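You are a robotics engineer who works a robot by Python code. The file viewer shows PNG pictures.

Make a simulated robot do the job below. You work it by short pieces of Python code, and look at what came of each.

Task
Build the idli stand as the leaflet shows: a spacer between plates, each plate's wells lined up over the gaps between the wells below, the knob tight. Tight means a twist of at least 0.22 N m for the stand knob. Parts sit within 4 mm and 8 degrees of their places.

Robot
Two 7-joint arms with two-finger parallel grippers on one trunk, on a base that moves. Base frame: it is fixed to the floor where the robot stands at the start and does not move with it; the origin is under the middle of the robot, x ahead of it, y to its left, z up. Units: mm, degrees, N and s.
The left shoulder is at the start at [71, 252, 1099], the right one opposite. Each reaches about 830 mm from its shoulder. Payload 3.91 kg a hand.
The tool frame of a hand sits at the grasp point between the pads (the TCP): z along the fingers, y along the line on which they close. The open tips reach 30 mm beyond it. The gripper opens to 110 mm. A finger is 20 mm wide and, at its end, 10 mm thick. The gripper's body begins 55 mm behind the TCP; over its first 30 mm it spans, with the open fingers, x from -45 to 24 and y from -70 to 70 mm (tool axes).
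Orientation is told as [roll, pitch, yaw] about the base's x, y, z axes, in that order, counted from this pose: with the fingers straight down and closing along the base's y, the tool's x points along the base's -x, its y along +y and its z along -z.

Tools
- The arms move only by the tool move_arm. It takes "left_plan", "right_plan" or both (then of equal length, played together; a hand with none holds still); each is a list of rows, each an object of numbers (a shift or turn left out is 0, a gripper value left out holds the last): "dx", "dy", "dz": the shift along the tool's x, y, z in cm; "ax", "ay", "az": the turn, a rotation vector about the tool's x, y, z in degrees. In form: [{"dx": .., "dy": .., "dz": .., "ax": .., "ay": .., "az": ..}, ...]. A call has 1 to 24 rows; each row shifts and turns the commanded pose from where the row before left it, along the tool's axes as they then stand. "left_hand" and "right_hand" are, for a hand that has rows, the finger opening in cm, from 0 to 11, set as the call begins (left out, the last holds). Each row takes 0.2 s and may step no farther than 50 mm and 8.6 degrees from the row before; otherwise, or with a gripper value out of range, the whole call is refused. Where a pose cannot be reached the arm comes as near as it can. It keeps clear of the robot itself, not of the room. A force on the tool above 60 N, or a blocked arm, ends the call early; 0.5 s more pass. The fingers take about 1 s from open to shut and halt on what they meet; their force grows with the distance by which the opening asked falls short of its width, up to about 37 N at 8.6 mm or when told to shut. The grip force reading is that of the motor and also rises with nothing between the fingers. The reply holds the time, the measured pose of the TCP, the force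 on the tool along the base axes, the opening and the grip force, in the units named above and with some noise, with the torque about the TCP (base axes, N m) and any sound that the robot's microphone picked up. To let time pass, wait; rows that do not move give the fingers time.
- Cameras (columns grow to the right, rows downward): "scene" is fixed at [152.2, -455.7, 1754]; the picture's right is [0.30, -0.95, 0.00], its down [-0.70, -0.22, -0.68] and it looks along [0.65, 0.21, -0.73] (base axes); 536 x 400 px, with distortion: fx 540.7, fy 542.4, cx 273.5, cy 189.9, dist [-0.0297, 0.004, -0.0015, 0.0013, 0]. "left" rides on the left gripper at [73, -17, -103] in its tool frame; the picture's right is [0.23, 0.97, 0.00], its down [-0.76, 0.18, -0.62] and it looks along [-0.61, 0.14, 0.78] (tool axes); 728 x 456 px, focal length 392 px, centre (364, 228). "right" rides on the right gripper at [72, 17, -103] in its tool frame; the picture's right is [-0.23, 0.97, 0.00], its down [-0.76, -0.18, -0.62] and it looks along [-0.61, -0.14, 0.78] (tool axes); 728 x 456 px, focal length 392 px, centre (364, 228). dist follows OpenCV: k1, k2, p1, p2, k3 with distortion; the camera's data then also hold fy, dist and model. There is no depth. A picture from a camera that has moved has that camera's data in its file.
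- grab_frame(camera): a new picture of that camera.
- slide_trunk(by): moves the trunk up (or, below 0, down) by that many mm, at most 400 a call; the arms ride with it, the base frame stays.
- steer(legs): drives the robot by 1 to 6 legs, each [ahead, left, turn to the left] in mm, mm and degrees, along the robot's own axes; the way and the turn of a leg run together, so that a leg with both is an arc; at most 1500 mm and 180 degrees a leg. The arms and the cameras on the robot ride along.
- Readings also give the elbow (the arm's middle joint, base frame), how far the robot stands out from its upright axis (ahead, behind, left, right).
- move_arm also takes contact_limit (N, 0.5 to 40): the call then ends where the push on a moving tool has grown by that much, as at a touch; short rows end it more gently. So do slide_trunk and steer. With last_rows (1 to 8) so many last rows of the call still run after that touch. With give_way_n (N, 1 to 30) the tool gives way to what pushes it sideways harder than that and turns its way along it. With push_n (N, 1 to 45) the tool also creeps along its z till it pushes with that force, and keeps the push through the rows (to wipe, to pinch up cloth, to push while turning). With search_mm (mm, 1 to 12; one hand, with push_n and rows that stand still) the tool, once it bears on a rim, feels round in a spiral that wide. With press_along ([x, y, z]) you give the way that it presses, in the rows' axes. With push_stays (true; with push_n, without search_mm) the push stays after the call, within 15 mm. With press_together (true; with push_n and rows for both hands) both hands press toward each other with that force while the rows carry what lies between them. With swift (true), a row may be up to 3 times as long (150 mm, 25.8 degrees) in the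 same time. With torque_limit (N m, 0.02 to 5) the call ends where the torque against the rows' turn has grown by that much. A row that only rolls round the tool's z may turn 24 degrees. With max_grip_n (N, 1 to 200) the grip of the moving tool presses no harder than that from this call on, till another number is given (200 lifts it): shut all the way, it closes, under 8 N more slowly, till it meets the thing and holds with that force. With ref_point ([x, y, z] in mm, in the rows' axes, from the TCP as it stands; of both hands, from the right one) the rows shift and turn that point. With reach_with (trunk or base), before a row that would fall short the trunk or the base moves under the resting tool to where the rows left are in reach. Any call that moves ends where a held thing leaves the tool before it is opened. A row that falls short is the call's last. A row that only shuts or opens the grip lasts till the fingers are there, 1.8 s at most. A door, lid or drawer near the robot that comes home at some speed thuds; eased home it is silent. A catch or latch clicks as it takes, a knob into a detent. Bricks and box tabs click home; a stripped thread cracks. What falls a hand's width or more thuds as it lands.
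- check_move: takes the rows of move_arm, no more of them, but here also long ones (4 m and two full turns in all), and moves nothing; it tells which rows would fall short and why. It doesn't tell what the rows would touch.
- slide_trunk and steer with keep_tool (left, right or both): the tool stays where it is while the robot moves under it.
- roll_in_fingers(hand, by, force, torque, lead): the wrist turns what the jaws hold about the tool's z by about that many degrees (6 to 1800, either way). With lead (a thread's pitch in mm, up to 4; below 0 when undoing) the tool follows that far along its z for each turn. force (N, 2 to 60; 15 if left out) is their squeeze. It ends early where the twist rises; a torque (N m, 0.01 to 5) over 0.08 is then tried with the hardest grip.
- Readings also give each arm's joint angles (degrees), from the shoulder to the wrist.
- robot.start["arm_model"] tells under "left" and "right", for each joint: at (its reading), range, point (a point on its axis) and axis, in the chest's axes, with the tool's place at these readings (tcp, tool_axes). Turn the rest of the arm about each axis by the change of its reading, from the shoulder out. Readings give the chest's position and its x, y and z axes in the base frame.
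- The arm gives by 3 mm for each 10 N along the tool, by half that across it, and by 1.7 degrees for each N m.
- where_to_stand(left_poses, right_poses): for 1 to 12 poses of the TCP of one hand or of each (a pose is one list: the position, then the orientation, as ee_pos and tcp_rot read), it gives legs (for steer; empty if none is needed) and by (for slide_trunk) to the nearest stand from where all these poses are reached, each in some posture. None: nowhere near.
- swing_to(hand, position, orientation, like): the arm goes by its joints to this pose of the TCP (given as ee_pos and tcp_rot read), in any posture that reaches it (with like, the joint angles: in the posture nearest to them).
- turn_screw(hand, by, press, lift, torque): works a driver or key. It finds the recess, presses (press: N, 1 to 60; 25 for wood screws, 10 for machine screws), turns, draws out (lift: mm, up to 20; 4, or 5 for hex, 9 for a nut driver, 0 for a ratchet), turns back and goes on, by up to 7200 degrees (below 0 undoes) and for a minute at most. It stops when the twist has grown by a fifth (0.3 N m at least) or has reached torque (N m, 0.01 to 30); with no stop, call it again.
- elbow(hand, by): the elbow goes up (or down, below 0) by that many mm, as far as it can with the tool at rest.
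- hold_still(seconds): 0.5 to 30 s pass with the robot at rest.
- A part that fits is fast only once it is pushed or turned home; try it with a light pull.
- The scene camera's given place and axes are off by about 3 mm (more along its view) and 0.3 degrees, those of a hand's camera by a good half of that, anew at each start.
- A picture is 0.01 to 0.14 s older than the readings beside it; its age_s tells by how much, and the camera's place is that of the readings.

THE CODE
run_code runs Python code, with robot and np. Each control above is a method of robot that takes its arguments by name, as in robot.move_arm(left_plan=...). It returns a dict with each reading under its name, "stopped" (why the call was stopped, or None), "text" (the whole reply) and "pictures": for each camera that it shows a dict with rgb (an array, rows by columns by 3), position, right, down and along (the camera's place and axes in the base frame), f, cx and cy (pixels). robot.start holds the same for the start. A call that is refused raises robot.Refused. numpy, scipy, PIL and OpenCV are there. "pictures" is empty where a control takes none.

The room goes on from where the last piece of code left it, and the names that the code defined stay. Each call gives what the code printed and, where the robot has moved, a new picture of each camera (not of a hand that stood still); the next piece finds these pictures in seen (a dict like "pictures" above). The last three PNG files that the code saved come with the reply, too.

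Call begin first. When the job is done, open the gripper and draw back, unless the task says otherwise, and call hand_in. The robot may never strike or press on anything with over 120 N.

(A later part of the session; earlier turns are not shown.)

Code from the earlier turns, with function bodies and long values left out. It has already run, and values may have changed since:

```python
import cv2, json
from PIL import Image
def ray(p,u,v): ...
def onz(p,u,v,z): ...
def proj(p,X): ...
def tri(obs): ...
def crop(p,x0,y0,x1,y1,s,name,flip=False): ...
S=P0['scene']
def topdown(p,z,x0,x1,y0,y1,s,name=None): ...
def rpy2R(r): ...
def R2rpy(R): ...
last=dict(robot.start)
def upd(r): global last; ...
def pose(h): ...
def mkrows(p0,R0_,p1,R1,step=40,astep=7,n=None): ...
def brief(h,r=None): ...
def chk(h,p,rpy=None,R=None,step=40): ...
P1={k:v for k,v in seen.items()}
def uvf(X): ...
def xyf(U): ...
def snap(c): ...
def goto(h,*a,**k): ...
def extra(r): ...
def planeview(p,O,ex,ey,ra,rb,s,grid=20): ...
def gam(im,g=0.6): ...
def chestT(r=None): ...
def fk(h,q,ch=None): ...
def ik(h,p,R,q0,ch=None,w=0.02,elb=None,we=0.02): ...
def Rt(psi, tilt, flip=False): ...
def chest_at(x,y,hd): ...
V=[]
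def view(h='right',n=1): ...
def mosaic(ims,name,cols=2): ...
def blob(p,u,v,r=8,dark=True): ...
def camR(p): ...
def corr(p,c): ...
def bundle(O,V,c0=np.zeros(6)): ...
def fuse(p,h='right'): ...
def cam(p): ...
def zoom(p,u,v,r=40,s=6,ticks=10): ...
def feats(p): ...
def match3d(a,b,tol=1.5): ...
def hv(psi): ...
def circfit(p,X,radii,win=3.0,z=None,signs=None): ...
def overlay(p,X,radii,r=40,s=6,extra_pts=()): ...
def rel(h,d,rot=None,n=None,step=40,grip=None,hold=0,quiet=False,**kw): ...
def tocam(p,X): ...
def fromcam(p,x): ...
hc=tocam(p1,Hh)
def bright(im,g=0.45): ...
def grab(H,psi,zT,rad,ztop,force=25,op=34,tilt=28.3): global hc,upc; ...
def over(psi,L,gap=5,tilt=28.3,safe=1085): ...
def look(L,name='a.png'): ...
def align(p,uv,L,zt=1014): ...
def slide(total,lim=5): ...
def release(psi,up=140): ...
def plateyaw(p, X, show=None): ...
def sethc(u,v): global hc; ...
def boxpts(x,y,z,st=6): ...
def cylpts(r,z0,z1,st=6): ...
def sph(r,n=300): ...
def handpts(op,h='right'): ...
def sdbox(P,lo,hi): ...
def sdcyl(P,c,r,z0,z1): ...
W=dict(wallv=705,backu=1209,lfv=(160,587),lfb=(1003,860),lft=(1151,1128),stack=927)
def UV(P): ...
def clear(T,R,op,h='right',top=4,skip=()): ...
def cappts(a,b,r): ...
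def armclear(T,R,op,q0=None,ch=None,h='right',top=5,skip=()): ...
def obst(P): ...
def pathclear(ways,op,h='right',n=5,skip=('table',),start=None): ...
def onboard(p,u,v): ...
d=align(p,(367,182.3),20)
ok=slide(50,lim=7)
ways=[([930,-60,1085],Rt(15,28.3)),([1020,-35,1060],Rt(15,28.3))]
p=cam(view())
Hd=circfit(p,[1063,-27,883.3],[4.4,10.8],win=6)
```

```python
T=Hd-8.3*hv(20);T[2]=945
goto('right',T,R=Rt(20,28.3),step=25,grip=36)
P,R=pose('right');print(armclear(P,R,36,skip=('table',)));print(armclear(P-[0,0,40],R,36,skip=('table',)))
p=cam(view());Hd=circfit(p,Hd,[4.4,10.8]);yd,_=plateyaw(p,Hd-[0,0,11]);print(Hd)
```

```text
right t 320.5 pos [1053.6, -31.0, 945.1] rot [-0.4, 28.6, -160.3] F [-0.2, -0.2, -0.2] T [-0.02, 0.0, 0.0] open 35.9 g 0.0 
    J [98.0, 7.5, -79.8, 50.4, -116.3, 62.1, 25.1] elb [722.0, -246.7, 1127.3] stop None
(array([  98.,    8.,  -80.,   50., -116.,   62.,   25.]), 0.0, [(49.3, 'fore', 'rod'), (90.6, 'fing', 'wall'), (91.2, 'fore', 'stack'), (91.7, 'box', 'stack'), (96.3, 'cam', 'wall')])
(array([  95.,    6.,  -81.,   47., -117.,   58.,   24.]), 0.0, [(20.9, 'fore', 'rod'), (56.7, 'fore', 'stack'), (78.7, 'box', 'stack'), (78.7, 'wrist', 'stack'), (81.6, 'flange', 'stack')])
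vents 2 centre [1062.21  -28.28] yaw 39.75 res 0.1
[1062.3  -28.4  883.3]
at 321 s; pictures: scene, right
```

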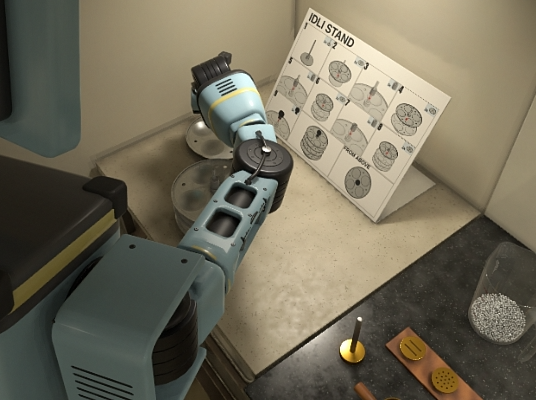

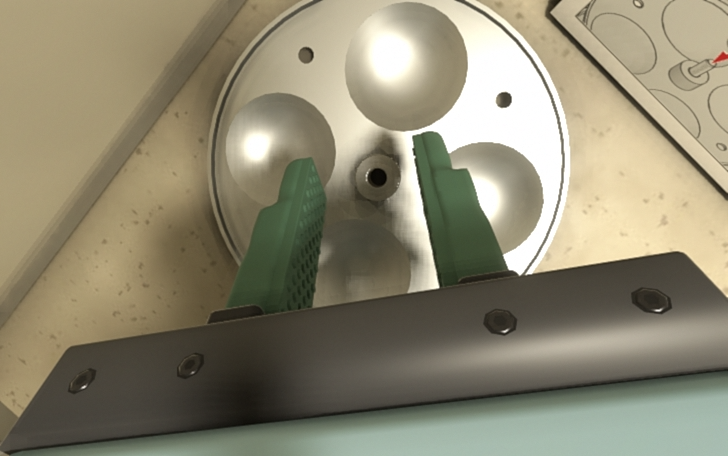

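```python
r=upd(robot.elbow(hand='right',by=25));extra(r);brief('right')
P,R=pose('right');print(armclear(P-[0,0,40],R,36,skip=('table',)))
grab(Hd,20,905,[4.4,10.8],883.3,force=30)
p=cam(V[-1]);yh,_=plateyaw(p,fromcam(p,hc)-[0,0,11]);print(R2rpy(p['R']))
```

```text
right t 322.0 pos [1054.6, -30.7, 945.8] rot [-0.4, 28.7, -160.4] F [0.3, -0.3, -1.1] T [0.05, -0.02, 0.02] open 35.9 g 0.1 
    J [102.6, 8.0, -90.5, 50.5, -107.5, 57.6, 27.4] elb [726.5, -250.0, 1146.5] stop None
(array([  99.,    6.,  -91.,   46., -108.,   54.,   26.]), 0.0, [(30.7, 'fore', 'rod'), (61.9, 'fore', 'stack'), (79.5, 'wrist', 'stack'), (79.7, 'box', 'stack'), (82.6, 'flange', 'stack')])
H [1063.7  -28.5  883.3] P [1054.54  -31.75  916.07] d [  1.36   0.41 -11.07]
right t 326.3 pos [1055.8, -31.1, 904.4] rot [0.1, 28.1, -159.7] F [0.2, 0.2, -0.3] T [0.02, 0.06, 0.01] open 19.9 g 27.3 
    J [99.1, 5.5, -91.1, 45.0, -107.9, 54.3, 24.3] elb [721.2, -234.1, 1125.7] stop None
[1062.8  -29.3  883.3] [  1.71 -15.29 146.5 ] [-3.6  0.7 22. ]
right t 328.5 pos [1057.8, -32.4, 934.0] rot [0.1, 28.1, -159.7] F [-0.2, -0.9, -1.8] T [0.03, 0.0, 0.0] open 19.9 g 27.3 
    J [101.6, 6.7, -90.5, 47.9, -107.3, 57.1, 25.3] elb [722.8, -242.6, 1142.1] stop None
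[-0.23, 0.02, -0.98]
vents 3 centre [1064.34  -30.09] yaw 42.3 res 0.24
[   0.1   28.1 -159.7]
at 329 s; pictures: scene, right, a.png
```

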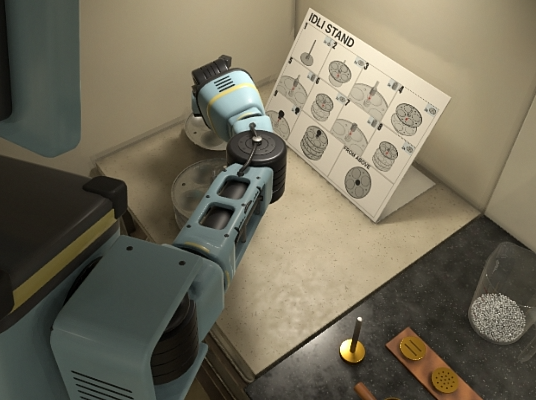

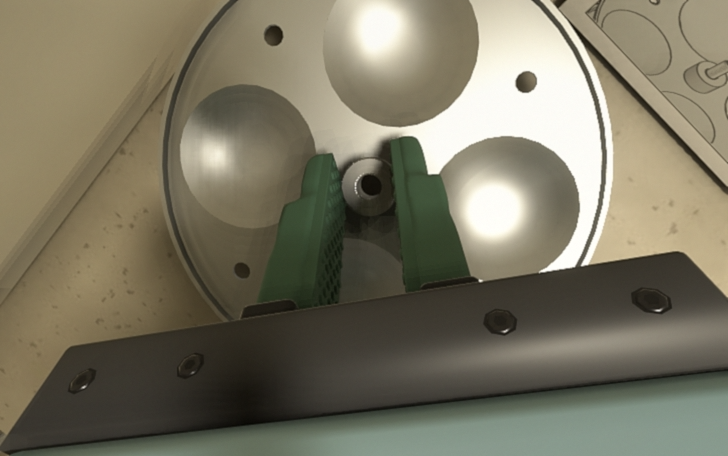

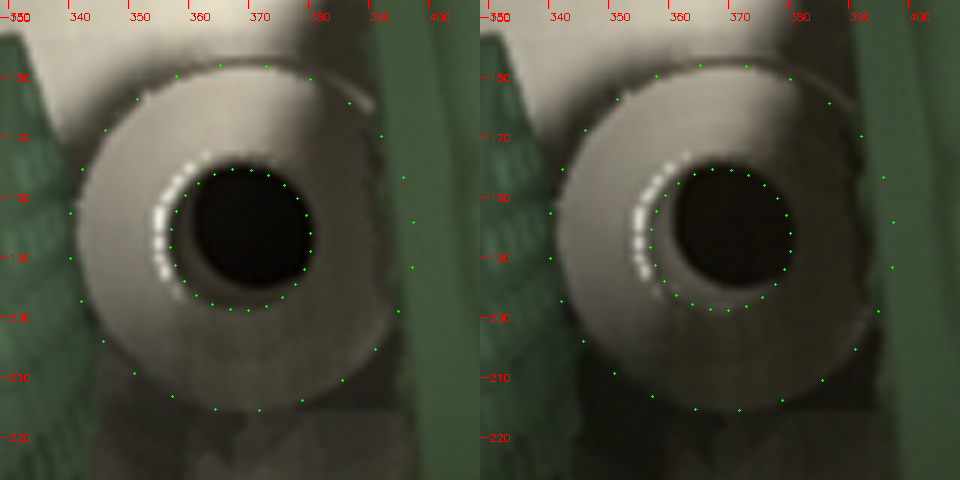

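```python
sethc(368.7,186.1)
rod=np.array([816,-118,1014])
p=over(27.8,12,tilt=28.1,gap=4)
plateyaw(p,fromcam(p,hc)-[0,0,11])
```

```text
right t 335.7 pos [810.2, -122.5, 1051.8] rot [0.2, 28.0, -152.1] F [-0.2, -0.1, -1.6] T [0.03, 0.0, -0.01] open 19.9 g 28.0 
    J [113.5, 47.8, -88.4, 125.9, -108.2, 74.4, 53.1] elb [637.8, -456.2, 1208.7] stop None
bottom [ 817.57 -119.78 1018.27] up [0. 0. 1.]
axis px [[372.54 182.65]]
vents 2 centre [ 817.71 -120.09] yaw -39.92 res 0.49
at 336 s; pictures: scene, right, a.png
```

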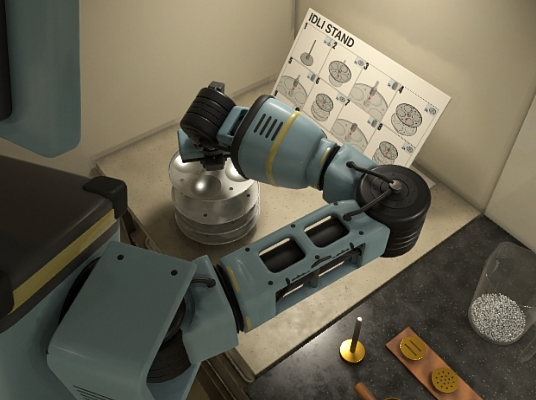

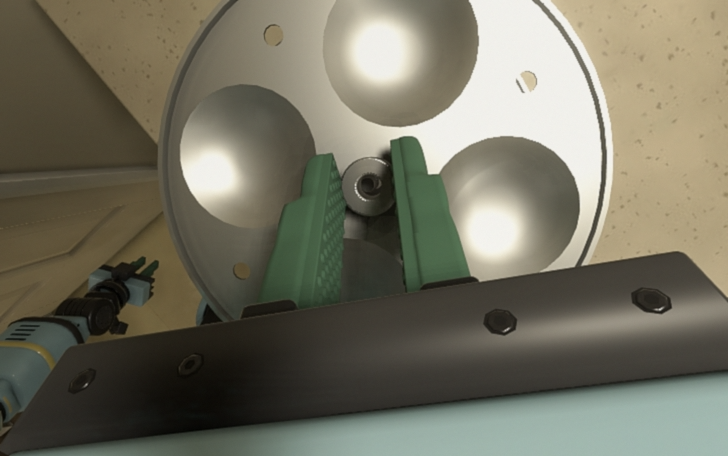

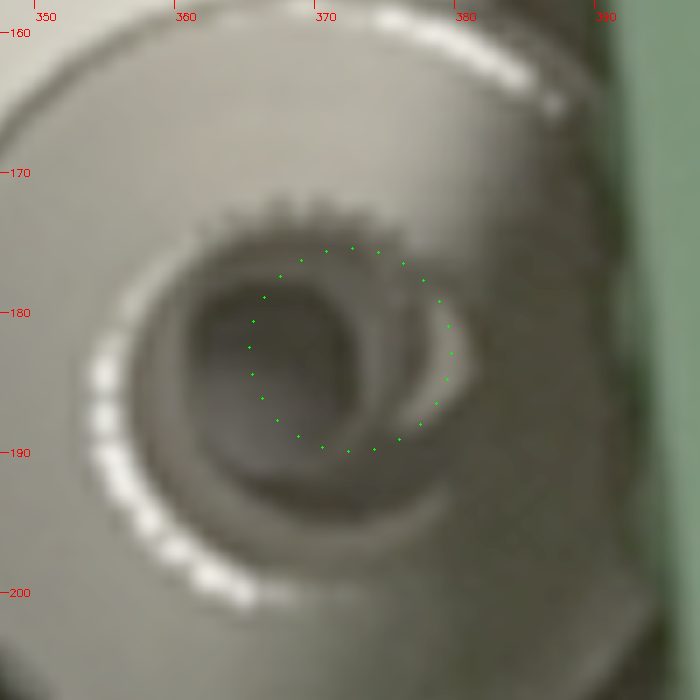

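```python
d=align(p,(366.2,184.6),12)
rel('right',[d[0]*0.9,d[1]*0.9,-0.5],hold=2,quiet=True)
p=look(12)
```

```text
rod seen [ 816.05 -117.47 1014.  ] bottom [ 817.57 -119.78 1018.27] d [-1.52  2.31 -4.27]
bottom [ 815.7  -117.22 1018.62] up [0. 0. 1.]
axis px [[372.62 182.58]]
at 337 s; pictures: scene, right, a.png
```

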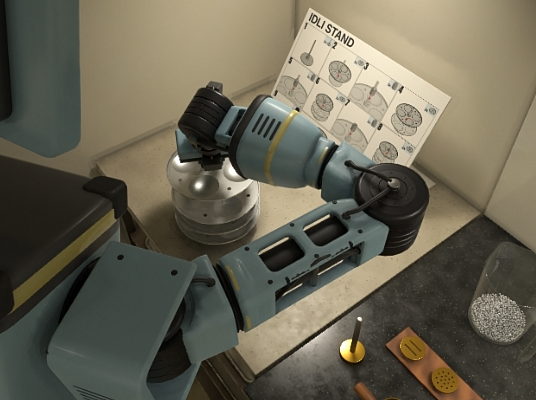

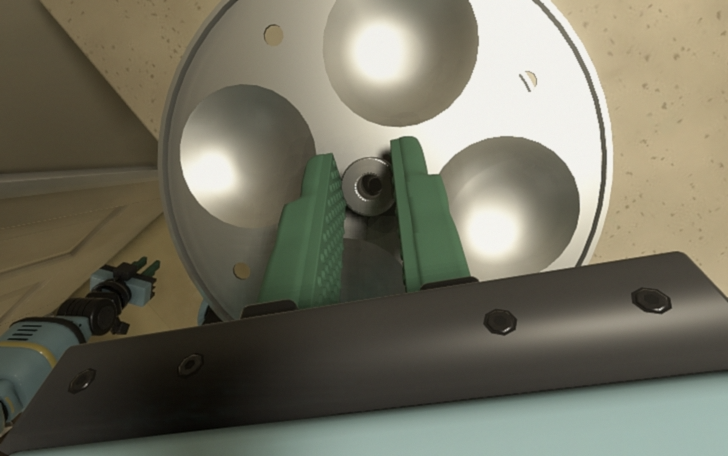

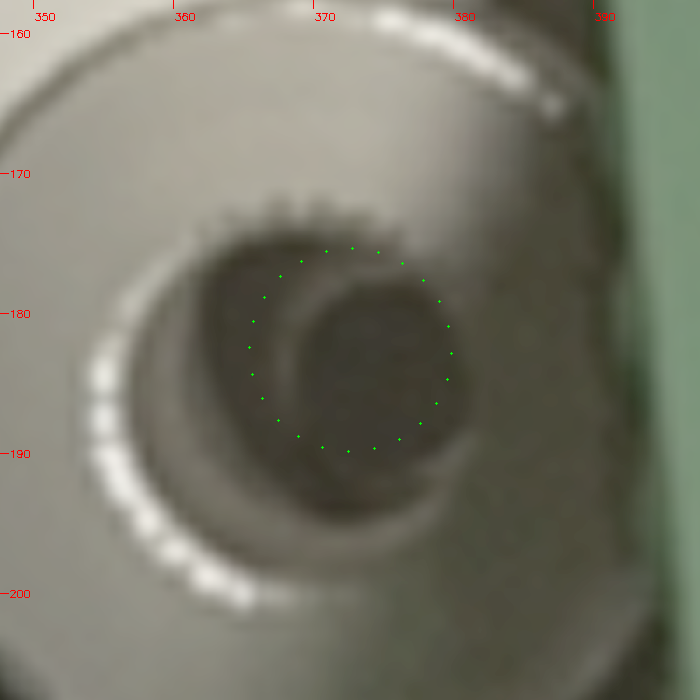

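```python
d=align(p,(375.3,184.3),12)
rel('right',[d[0]*0.6,d[1]*0.6,-2],hold=2,quiet=True)
p=look(12,'b.png')
r=rel('right',[0,0,-24],n=8,contact_limit=7,hold=2);print(r.get('right_mean force'))
p=look(12)
```

```text
rod seen [ 815.33 -118.49 1014.  ] bottom [ 815.7  -117.22 1018.62] d [-0.37 -1.27 -4.62]
bottom [ 817.06 -118.19 1015.63] up [0. 0. 1.]
axis px [[371.98 183.17]]
  >> stopped in row 9 (right hand): the force on the tool changed by as much as was asked; the commanded pose now lies on the row's line, as far along as the tool got
right t 340.9 pos [808.7, -119.9, 1032.4] rot [0.2, 28.4, -152.2] F [0.1, -0.1, -1.5] T [0.01, 0.02, -0.02] open 19.9 g 27.1 
    J [111.6, 47.7, -90.2, 126.7, -111.9, 72.9, 54.7] elb [643.4, -454.7, 1200.2] stop stopped in row 9 (right hand): the force on the tool changed by as much as was asked; the commanded pose now lies on the row's line, as far along as the tool got
None
bottom [ 815.79 -117.02  998.45] up [-0.01  0.    1.  ]
axis px [[367.83 186.75]]
at 341 s; pictures: scene, right, b.png, a.png
```

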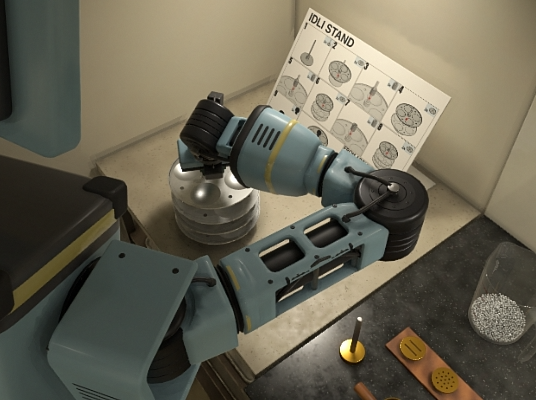

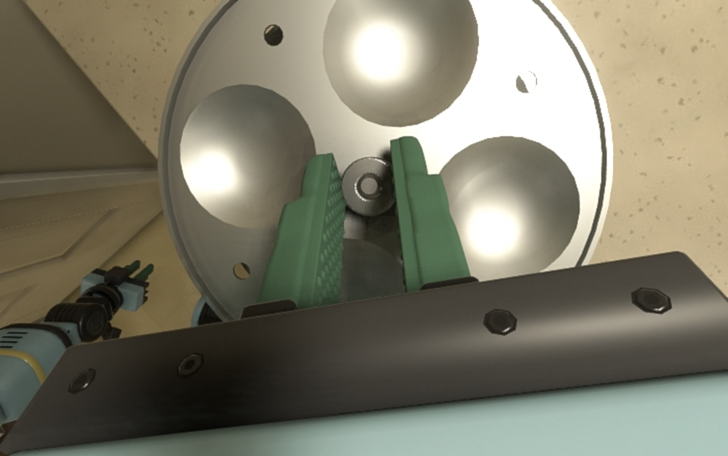

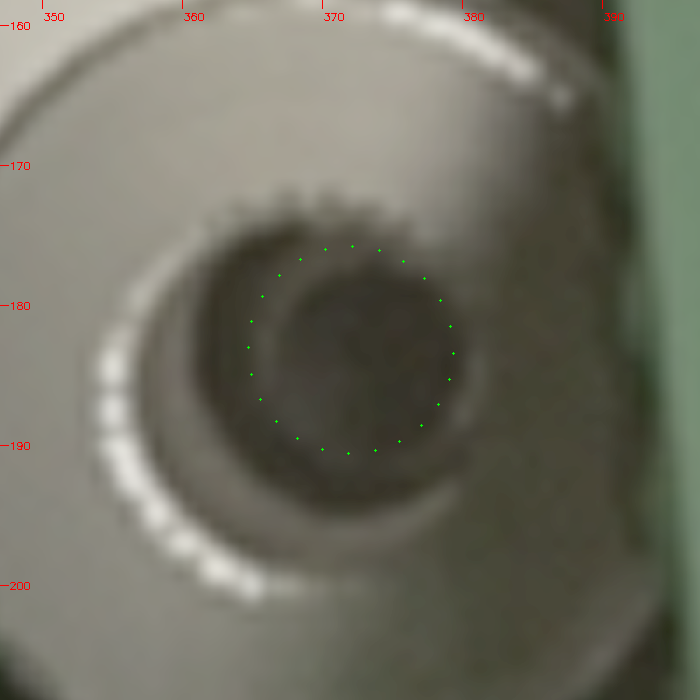

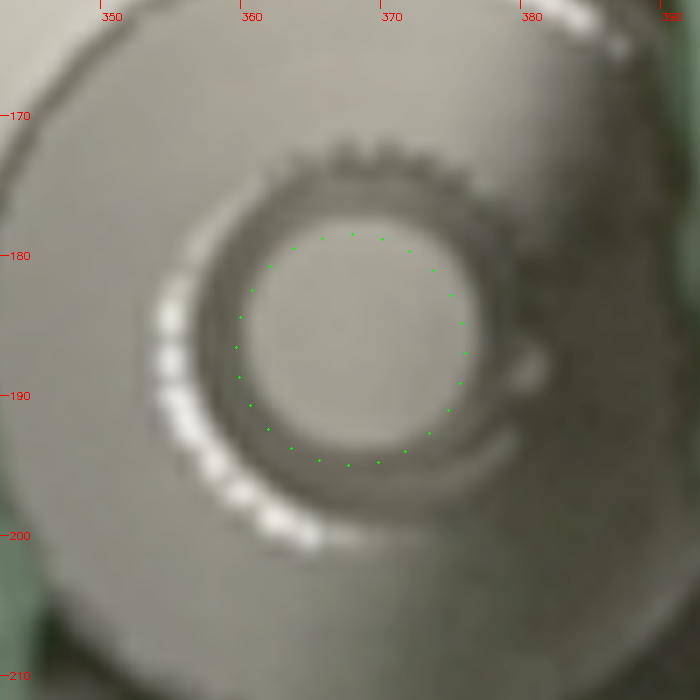

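```python
d=align(p,(368.6,185.5),12)
rel('right',[d[0],d[1],0.5],hold=1,quiet=True)
r=rel('right',[0,0,-16],n=16,contact_limit=7)
r=upd(robot.hold_still(seconds=0.5));print(r.get('right_mean force'))
p=look(12);plateyaw(p,fromcam(p,hc)-[0,0,11])
```

```text
rod seen [ 816.31 -117.16 1014.  ] bottom [ 815.79 -117.02  998.45] d [ 0.52 -0.15 15.55]
  >> stopped in row 16 (right hand): the force on the tool changed by as much as was asked; the commanded pose now lies on the row's line, as far along as the tool got
right t 345.7 pos [809.1, -121.5, 1020.2] rot [0.2, 28.3, -152.2] F [-0.3, 0.0, -0.5] T [-0.01, 0.03, -0.03] open 19.9 g 27.5 
    J [110.0, 47.8, -90.7, 126.6, -113.8, 72.2, 54.8] elb [640.0, -459.0, 1190.9] stop stopped in row 16 (right hand): the force on the tool changed by as much as was asked; the commanded pose now lies on the row's line, as far along as the tool got
[-0.05, 0.07, 0.07]
bottom [ 816.13 -118.82  986.29] up [-0.  0.  1.]
axis px [[364.29 189.91]]
vents 3 centre [ 815.82 -118.74] yaw -40.34 res 0.23
at 347 s; pictures: scene, right, a.png
```

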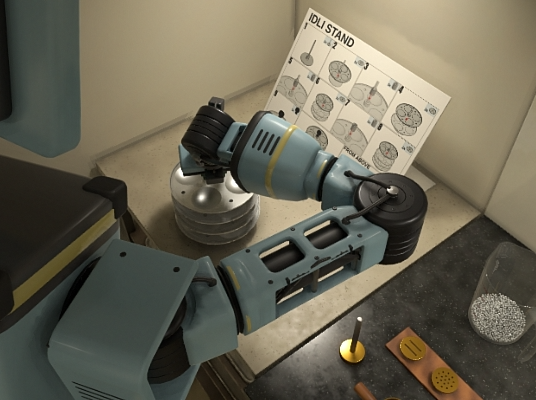

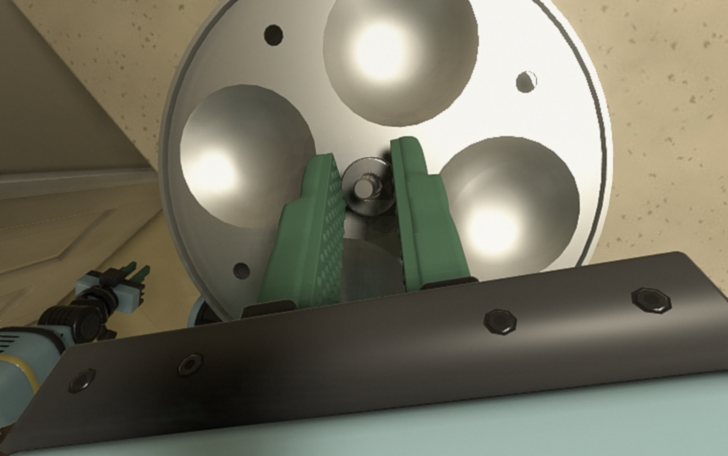

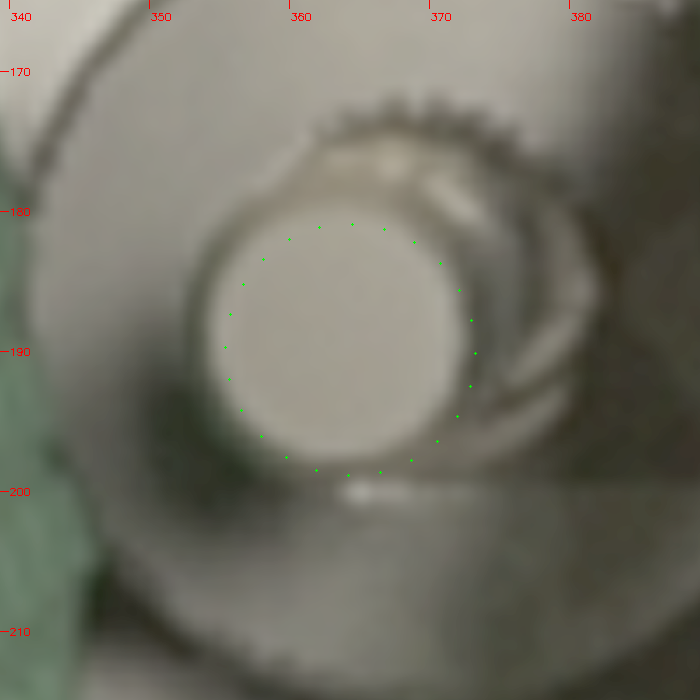

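```python
release(27.8);W['stack']=992
p=cam(view());y4,_=plateyaw(p,np.array([815.8,-118,987.2]))
nK=len(V)
ways=[(xyf([880,560,1100]),Rt(-10,60)),(xyf([930,605,1060]),Rt(-15,72)),(xyf([920,610,980]),Rt(-20,80)),(xyf([900,600,1200]),Rt(-20,60))]
if pathclear(ways,60)>15:
    for T,R in ways:
        goto('right',T,R=R,step=25,astep=5,grip=60);view()
    mosaic([v['rgb'][:330] for v in V[nK:]],'a.png')
```

```text
vents 2 centre [ 815.96 -118.64] yaw -40.29 res 0.1
ik err 0 [(-2.4, 'fore', 'stack'), (15.9, 'fore', 'rod'), (50.0, 'fing', 'wall'), (56.5, 'body', 'wall'), (56.5, 'fing', 'stack')] [ 126.   -2. -100.   51. -130.   75.   79.]
at 350 s; pictures: scene, right
```

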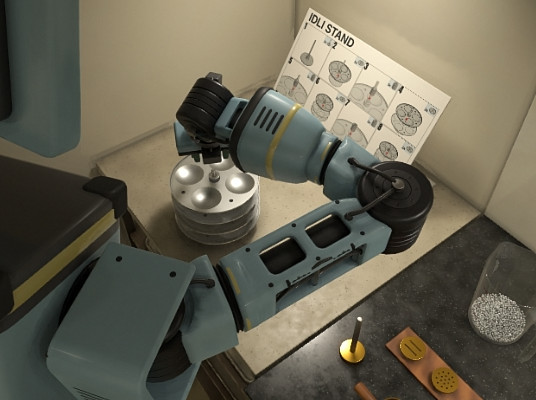

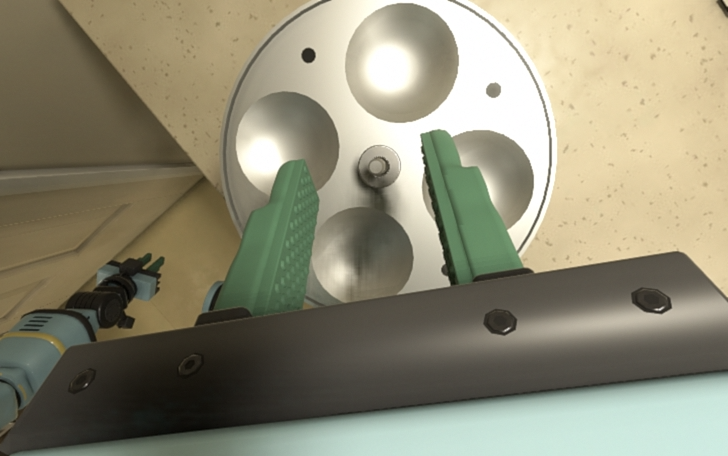

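```python
ways=[(xyf([800,450,1130]),Rt(10,40)),(xyf([880,570,1110]),Rt(-10,62)),(xyf([945,615,1060]),Rt(-18,68)),(xyf([900,600,1200]),Rt(-20,60))]
if pathclear(ways,60)>15:
    for T,R in ways:
        goto('right',T,R=R,step=25,astep=5,grip=60);view()
    mosaic([v['rgb'][:330] for v in V[nK:]],'a.png')
```

```text
ik err 0 [(42.2, 'fing', 'wall'), (48.7, 'body', 'wall'), (49.5, 'fing', 'rod'), (62.9, 'fing', 'stack'), (125.2, 'box', 'stack')] [ 120.   -1.  -87.   51. -142.   80.   74.]
right t 351.7 pos [914.9, -90.3, 1129.9] rot [0.0, 40.1, -170.1] F [0.2, -1.3, -0.5] T [0.01, 0.0, 0.03] open 59.9 g 0.1 
    J [118.7, 34.7, -86.3, 108.0, -117.1, 78.4, 66.0] elb [680.0, -396.5, 1238.1] stop None
right t 353.8 pos [1047.7, -37.1, 1108.1] rot [0.0, 62.0, 170.2] F [-1.1, -0.3, -0.2] T [-0.02, -0.06, -0.03] open 59.9 g 0.0 
    J [113.3, 12.5, -94.0, 77.6, -148.1, 75.4, 85.1] elb [723.5, -273.4, 1207.5] stop None
right t 355.7 pos [1127.2, -39.5, 1059.1] rot [-0.3, 67.8, 161.5] F [-0.4, -0.1, -0.7] T [0.01, 0.02, -0.02] open 59.9 g 0.0 
    J [110.3, -4.6, -106.6, 41.4, -148.1, 60.8, 90.6] elb [724.2, -176.4, 1181.8] stop None
right t 357.9 pos [1079.4, -26.2, 1200.0] rot [-0.2, 60.1, 160.0] F [0.4, 0.6, 0.4] T [0.01, 0.01, 0.02] open 59.9 g 0.1 
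    J [124.3, -0.8, -96.3, 52.7, -133.3, 77.1, 78.5] elb [717.8, -195.5, 1270.3] stop None
at 358 s; pictures: scene, right, a.png
```

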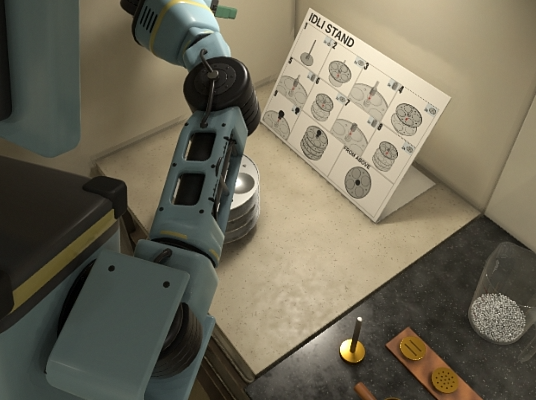

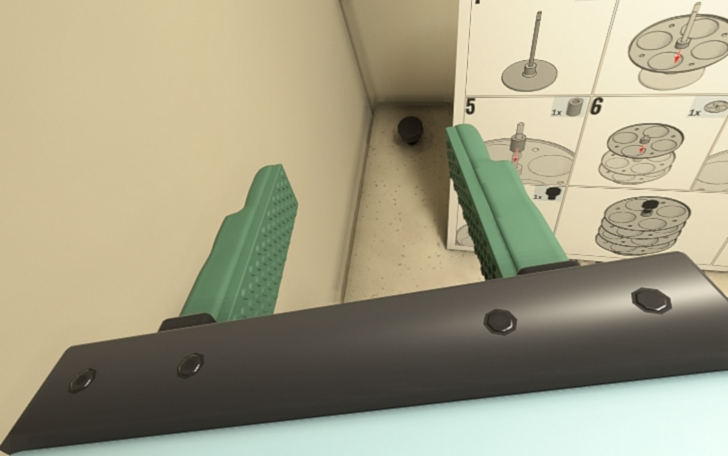

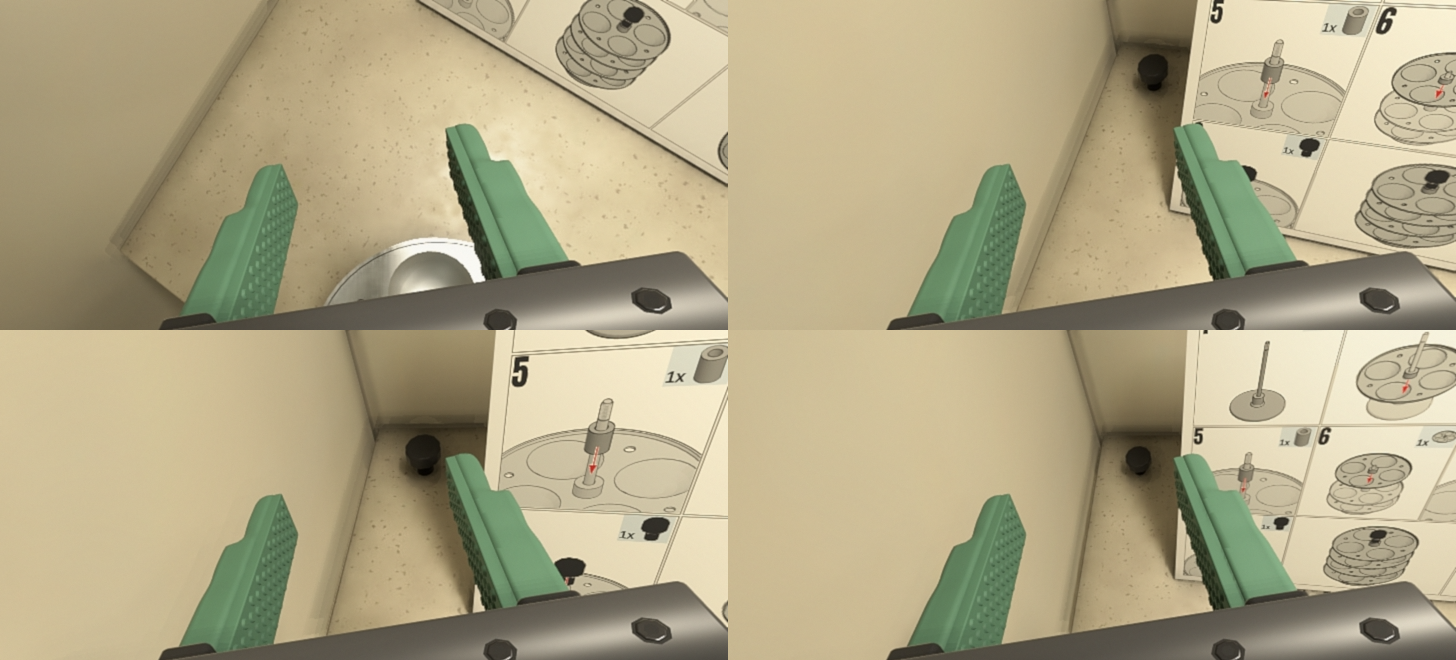

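```python
C=[cam(v) for v in V]
mosaic([gam(zoom(V[nK+1],420,65,50,5)),gam(zoom(V[nK+2],410,120,50,5)),gam(zoom(V[nK+3],400,125,50,5)),zoom(V[nK+1],445,200,50,5),zoom(V[nK+2],475,260,50,5),zoom(V[nK+3],450,230,50,5)],'a.png',3)
Image.fromarray(gam(planeview(C[nK+3],xyf([0,0,860]),xyf([0,-1,0]),xyf([-1,0,0]),(-740,-540),(-1240,-940),4))).save('b.png')
Image.fromarray(gam(planeview(C[nK+2],xyf([0,0,860]),xyf([0,-1,0]),xyf([-1,0,0]),(-740,-540),(-1240,-940),4))).save('c.png')
```

```text
at 358 s; pictures: a.png, b.png, c.png
```

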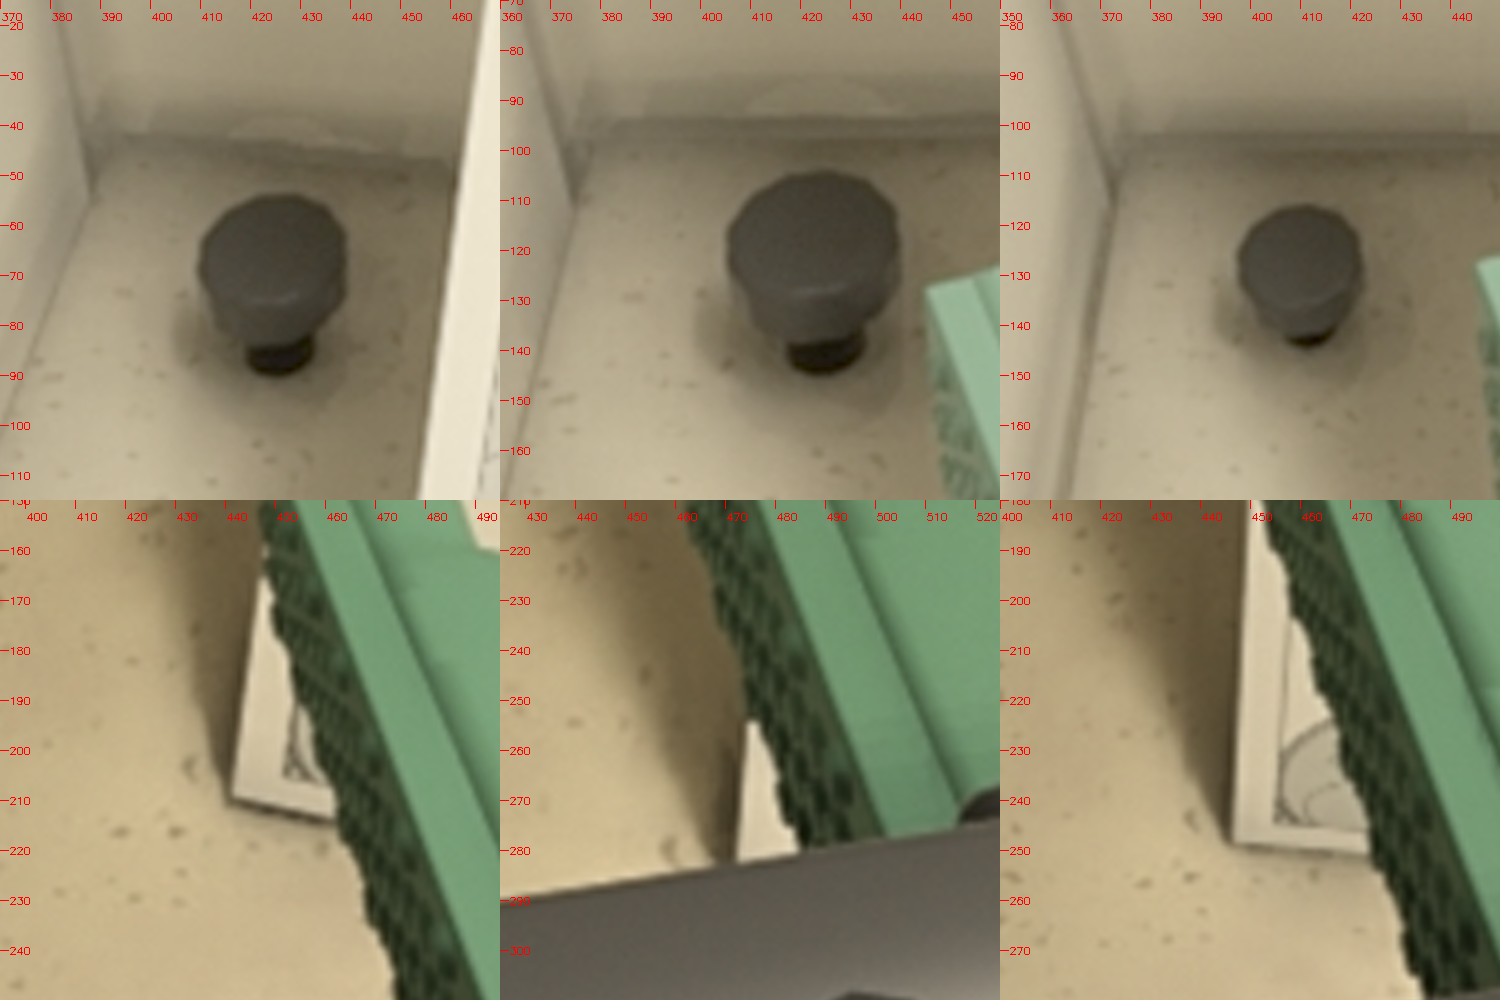

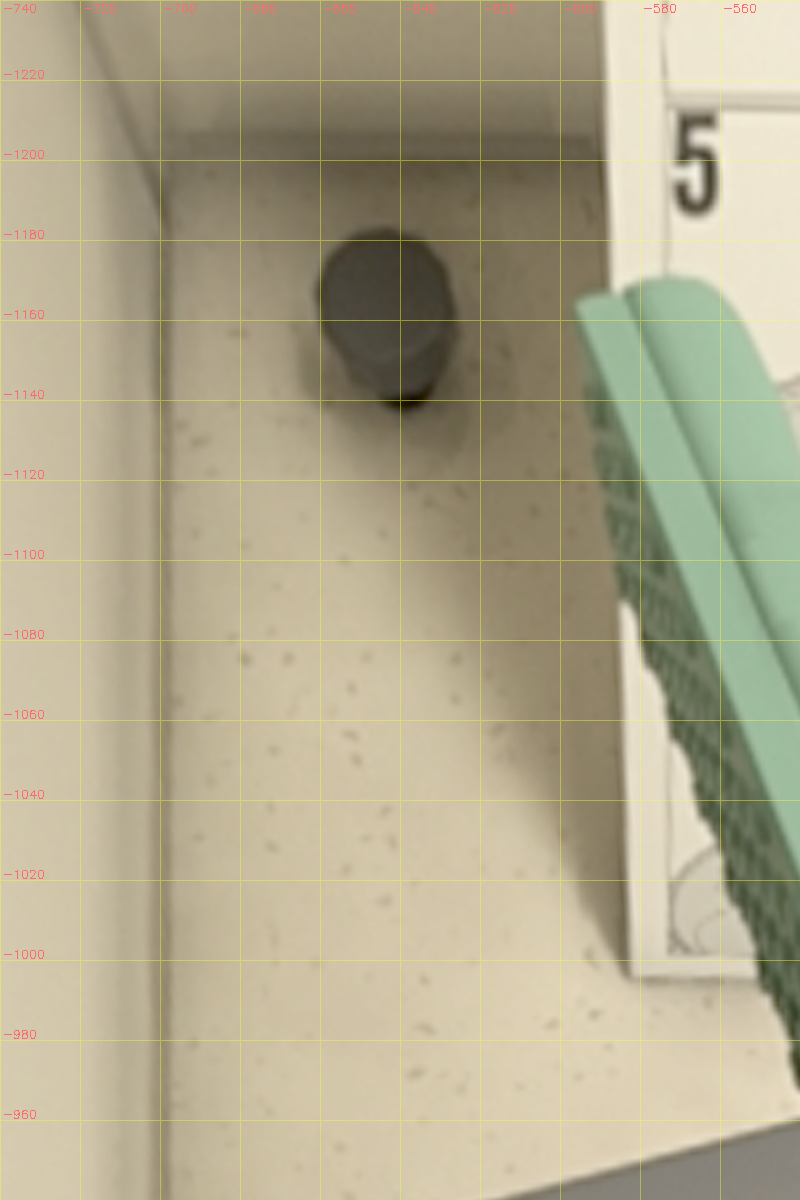

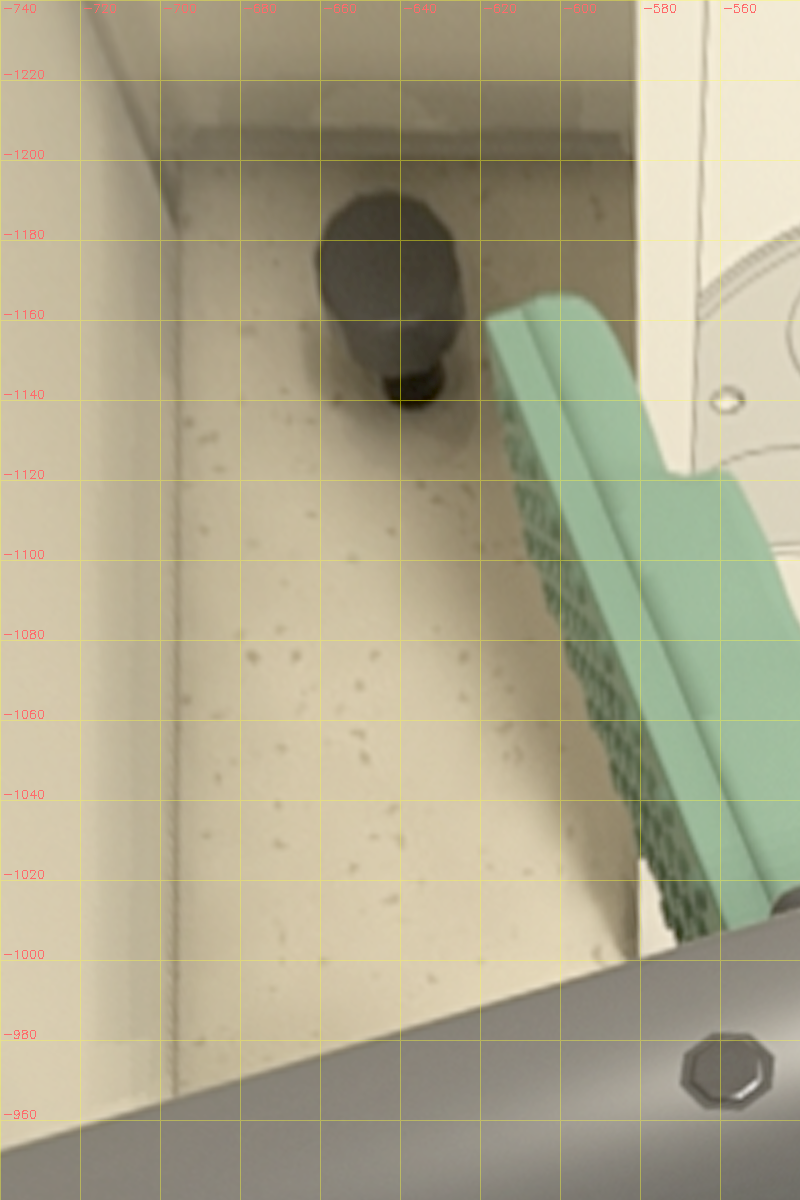

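```python
from scipy.ndimage import map_coordinates
def lineplane(p,a,b,mode='dark',w=5):
    g=cv2.GaussianBlur(p['rgb'].astype(np.float32).mean(2),(0,0),0.8);a=np.array(a,float);b=np.array(b,float)
    d=(b-a)/np.linalg.norm(b-a);n=np.array([d[1],-d[0]]);pts=[];s=np.arange(-w,w,0.1)
    for t in np.linspace(0,1,25):
        c=a+(b-a)*t;q=c+s[:,None]*n;pr=map_coordinates(g,[q[:,1],q[:,0]],order=3,mode='nearest')
        i=np.argmin(pr) if mode=='dark' else np.argmax(np.abs(np.gradient(pr)))
        pts.append(q[i])
    D=np.array([uvf(ray(p,*q)[1]) for q in pts]);nn=np.linalg.svd(D)[2][-1]
    return uvf(p['position']),nn,D
pl=[lineplane(C[nK+1],(375,2),(386,45)),lineplane(C[nK+2],(346,3),(372,100)),lineplane(C[nK+3],(341,2),(370,105))]
Lc=dict(P1['left']);pl.append(lineplane(Lc,(455,215),(450,300)))
for o,n,D in pl:
    d=D.mean(0);print(o,n,[ (o+d*(u-o[0])/d[0]).round(1) for u in (1200,1205,1210)])
pe=[lineplane(C[nK+1],(467,2),(453,120),'edge',3),lineplane(C[nK+2],(495,2),(486,125),'edge',3),lineplane(C[nK+3],(459,2),(452,120),'edge',3),lineplane(Lc,(441,172),(410,292),'edge',3)]
W['lfb']=(997,861);W['lft']=(1143,1128)
for (o,n,D),p in zip(pe,[C[nK+1],C[nK+2],C[nK+3],Lc]):
    b=np.array(W['lfb'],float);t=np.array(W['lft'],float);e=(t-b);nn=np.array([e[1],-e[0]])
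    print([(o+d*(-((o[[0,2]]-b)@nn)/(d[[0,2]]@nn))).round(1) for d in (D[0],D[12],D[-1])])
K,e=tri([(C[nK+1],424.3,64.3),(C[nK+2],422.6,117.3),(C[nK+3],410,126.5)]);print(K,uvf(K),e)
print([uvf(onz(C[nK+i],*q,860)) for i,q in ((1,(425.6,85)),(2,(425,139)),(3,(411.3,139.8)))])
print(tri([(C[nK+1],441.3,209.2),(C[nK+3],446.5,248.3),(S,260,120.5)]))
```

```text
[ 837.05  530.53 1221.26] [-0.44  0.9  -0.01] [array([1200. ,  703. ,  892.3]), array([1205. ,  705.4,  887.8]), array([1210. ,  707.8,  883.3])]
[ 887.38  577.5  1165.92] [-0.37  0.93 -0.  ] [array([1200. ,  701.8,  921.3]), array([1205. ,  703.8,  917.4]), array([1210. ,  705.8,  913.5])]
[ 853.69  567.93 1314.69] [-0.37  0.93 -0.01] [array([1200. ,  703.8,  957.7]), array([1205. ,  705.7,  952.6]), array([1210. ,  707.7,  947.4])]
[ 258.02  319.47 1261.2 ] [-0.38  0.93  0.  ] [array([1200. ,  701.6, 1002.8]), array([1205. ,  703.7, 1001.5]), array([1210. ,  705.7, 1000.1])]
[array([1083.8,  580.7, 1019.7]), array([1064.8,  581.1,  985. ]), array([1042. ,  581.4,  943.2])]
[array([1090.7,  579. , 1032.4]), array([1076.4,  579.2, 1006.2]), array([1059.6,  579.5,  975.4])]
[array([1120.8,  580.4, 1087.4]), array([1100. ,  580.9, 1049.3]), array([1074.7,  581.3, 1003.1])]
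[array([1002.4,  582.2,  870.9]), array([1068.2,  580.6,  991.2]), array([1138.2,  578.8, 1119.2])]
[1300.01 -133.04  895.79] [1141.21  636.67  895.79] [0.6454260407365475, 1.339448875999876, 0.9837843437412832]
[array([1145.8 ,  638.99,  860.  ]), array([1145.41,  636.83,  860.  ]), array([1144.74,  639.65,  860.  ])]
(array([1149.52,  -96.08,  867.52]), [3.0024946484324007, 3.2316194709448105, 6.17600549671532])
at 358 s; pictures: none, as the robot has not moved
```

```python
W.update(wallv=703,backu=1204,lfv=(158,581),lfb=(997,861),lft=(1145,1128))
KU=np.array([1143,638,886.])
ch=chest_at(*xyf([325,300]),30)
print(xyf([325,300]),uvf(fk('right',last['right_joint angles'],ch)[2][1]))
for th in (40,50,58):
  for dpsi in (-2,0,2):
    R=Rt(-35+dpsi,th);T=xyf(KU)-R[:,2]*12
    print(th,dpsi,armclear(T,R,46,q0=[100,40,-80,70,-120,70,80],ch=ch))
```

```text
[438.3   59.33] [ 573.13  235.74 1193.54]
40 -2 (array([  94.,   42.,  -88.,   42., -133.,   64.,   83.]), 0.0, [(4.3, 'body', 'leaf'), (5.0, 'fing', 'table'), (5.5, 'wrist', 'wall'), (6.3, 'body', 'wall'), (21.0, 'cam', 'leaf')])
40 0 (array([  94.,   43.,  -88.,   44., -133.,   63.,   82.]), 0.0, [(1.5, 'body', 'leaf'), (5.0, 'fing', 'table'), (9.5, 'body', 'wall'), (10.0, 'wrist', 'wall'), (20.0, 'cam', 'leaf')])
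40 2 (array([  94.,   44.,  -88.,   46., -133.,   62.,   80.]), 0.0, [(-1.7, 'body', 'leaf'), (5.0, 'fing', 'table'), (10.4, 'body', 'wall'), (14.6, 'wrist', 'wall'), (18.2, 'cam', 'leaf')])
50 -2 (array([  93.,   43.,  -92.,   48., -144.,   65.,   94.]), 0.0, [(4.2, 'body', 'leaf'), (4.6, 'wrist', 'wall'), (5.9, 'body', 'wall'), (6.1, 'fing', 'table'), (21.4, 'cam', 'leaf')])
50 0 (array([  93.,   44.,  -92.,   50., -145.,   64.,   93.]), 0.0, [(1.5, 'body', 'leaf'), (6.1, 'fing', 'table'), (9.5, 'body', 'wall'), (10.0, 'wrist', 'wall'), (20.0, 'cam', 'leaf')])
50 2 (array([  93.,   46.,  -91.,   52., -145.,   63.,   93.]), 0.0, [(-1.9, 'body', 'leaf'), (6.1, 'fing', 'table'), (10.7, 'body', 'wall'), (15.5, 'wrist', 'wall'), (17.8, 'cam', 'leaf')])
58 -2 (array([  92.,   42.,  -94.,   50., -153.,   67.,  102.]), 0.0, [(4.0, 'wrist', 'wall'), (4.5, 'body', 'leaf'), (5.7, 'body', 'wall'), (7.5, 'fing', 'table'), (21.7, 'cam', 'leaf')])
58 0 (array([  92.,   44.,  -94.,   52., -154.,   66.,  102.]), 0.0, [(1.5, 'body', 'leaf'), (7.5, 'fing', 'table'), (9.5, 'body', 'wall'), (10.0, 'wrist', 'wall'), (20.0, 'cam', 'leaf')])
58 2 (array([  91.,   45.,  -94.,   54., -155.,   65.,  101.]), 0.0, [(-2.2, 'body', 'leaf'), (7.5, 'fing', 'table'), (11.0, 'body', 'wall'), (16.0, 'wrist', 'wall'), (17.5, 'cam', 'leaf')])
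at 358 s; pictures: none, as the robot has not moved
```

```python
ways=[([900,-130,1200],Rt(-15,50)),([770,-300,1180],Rt(-35,45))]
if pathclear(ways,60)>15:
    for T,R in ways: goto('right',T,R=R,step=30,astep=5,grip=46)
b=last['robot x, y, heading'];print(b,last['stands out'])
r=upd(robot.steer(legs=[[0,0,30-b[2]]]));extra(r);b=last['robot x, y, heading'];print(b,uvf(b[:2]))
print('L',uvf(last['left_ee_pos']),'R',uvf(last['right_ee_pos']),uvf(last['right_elbow']))
```

```text
ik err 0 [(95.7, 'fing', 'wall'), (98.6, 'body', 'wall'), (166.5, 'fing', 'stack'), (168.1, 'fing', 'rod'), (189.3, 'box', 'rod')] [ 134.   62.  -89.  137. -111.  110.  101.]
right t 360.2 pos [900.5, -128.0, 1201.0] rot [0.3, 49.9, 165.3] F [1.2, 0.0, -0.9] T [-0.02, 0.01, 0.01] open 45.3 g 0.0 
    J [131.3, 32.4, -91.7, 110.8, -120.2, 94.6, 90.1] elb [672.6, -386.8, 1297.2] stop None
right t 362.3 pos [768.6, -299.0, 1179.1] rot [-0.3, 45.1, 144.9] F [1.0, -0.2, 0.4] T [0.01, -0.05, 0.01] open 45.3 g 0.0 
    J [139.4, 62.0, -94.8, 137.2, -109.5, 107.2, 101.9] elb [555.5, -512.1, 1277.4] stop None
[348.8, 20.4, -0.2] [463.0, 280.0, 401.0, 596.0]
[347.7, 18.8, 30.8] [274.04 214.83]
L [-18.   424.43 373.2 ] R [ 737.33  467.45 1180.3 ] [ 845.63  185.85 1279.5 ]
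at 364 s; pictures: scene, right, left
```

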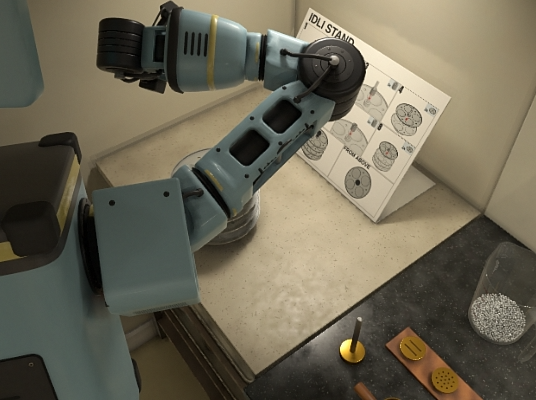

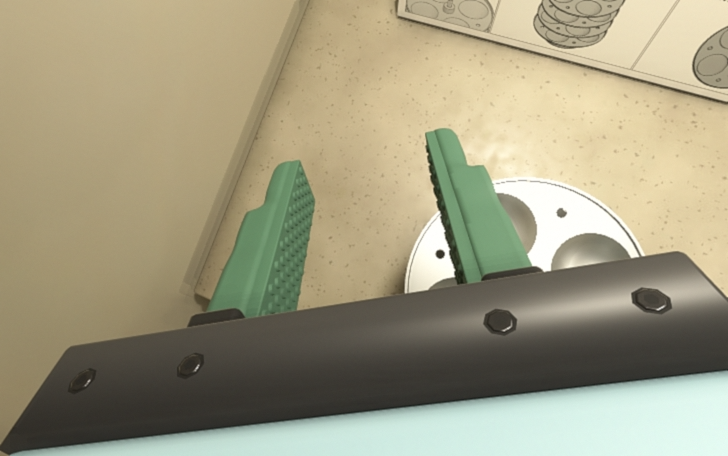

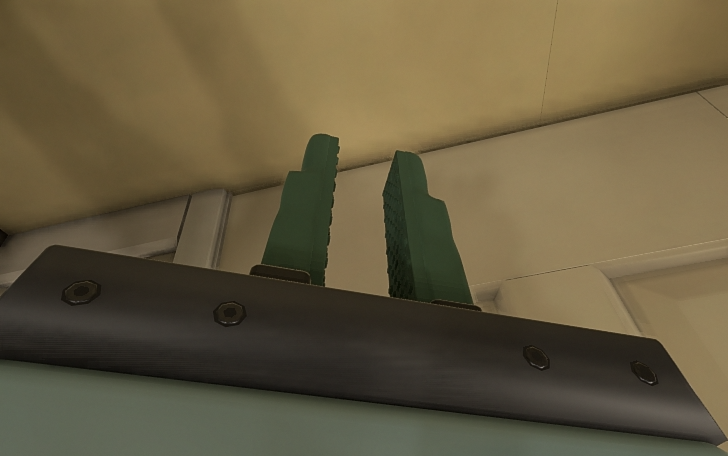

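```python
r=upd(robot.steer(legs=[[98,-11,0]]));extra(r);b=last['robot x, y, heading'];print(b,uvf(b[:2]))
print('L',uvf(last['left_ee_pos']),'R',uvf(last['right_ee_pos']),uvf(last['right_elbow']))
Rk=Rt(-35.5,50);zk=Rk[:,2];Tk=xyf([1143,640.5,886.5])-zk*12
print(uvf(Tk))
ways=[(Tk-zk*260+xyf([0,-25,0]),Rk),(Tk-zk*190+xyf([0,-15,0]),Rk)]
print([uvf(w[0]) for w in ways])
if pathclear(ways,46)>10:
    for T,R in ways: goto('right',T,R=R,step=25,astep=5)
    p=cam(view());P,R=pose('right');print(armclear(P,R,46))
    pathclear([(Tk-zk*150,Rk),(Tk,Rk)],46,skip=())
```

```text
[437.7, 60.5, 30.6] [323.84 300.61]
L [ 33.14 510.05 371.3 ] R [ 789.2   553.94 1180.7 ] [ 893.92  273.62 1281.3 ]
[1133.81  640.58  894.21]
[array([ 934.64,  617.32, 1061.34]), array([ 988.26,  626.85, 1016.34])]
ik err 0 [(19.8, 'body', 'wall'), (19.9, 'wrist', 'wall'), (71.7, 'fing', 'wall')] [ 119.   54. -111.   96. -134.   92.  111.]
right t 367.9 pos [1120.5, -29.6, 1061.0] rot [-0.1, 49.9, 144.7] F [0.2, 0.7, -0.2] T [0.03, -0.02, 0.01] open 45.3 g 0.0 
    J [122.5, 54.3, -107.5, 105.4, -130.4, 103.0, 114.1] elb [920.3, -237.7, 1230.5] stop None
right t 369.0 pos [1167.6, -54.7, 1015.4] rot [0.2, 50.1, 144.5] F [0.3, -0.4, -1.0] T [0.01, -0.02, 0.02] open 45.3 g 0.1 
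    J [117.2, 54.8, -109.0, 95.8, -134.8, 93.4, 111.1] elb [924.5, -241.8, 1208.2] stop None
(array([ 117.,   55., -109.,   96., -135.,   93.,  111.]), 0.0, [(21.2, 'wrist', 'wall'), (21.4, 'body', 'wall'), (39.5, 'fing', 'wall'), (40.5, 'flange', 'wall'), (51.0, 'fing', 'leaf')])
ik err 0 [(4.7, 'body', 'leaf'), (5.1, 'body', 'wall'), (5.2, 'wrist', 'wall')] [ 101.   44. -110.   51. -135.   61.   99.]
at 369 s; pictures: scene, right, left
```

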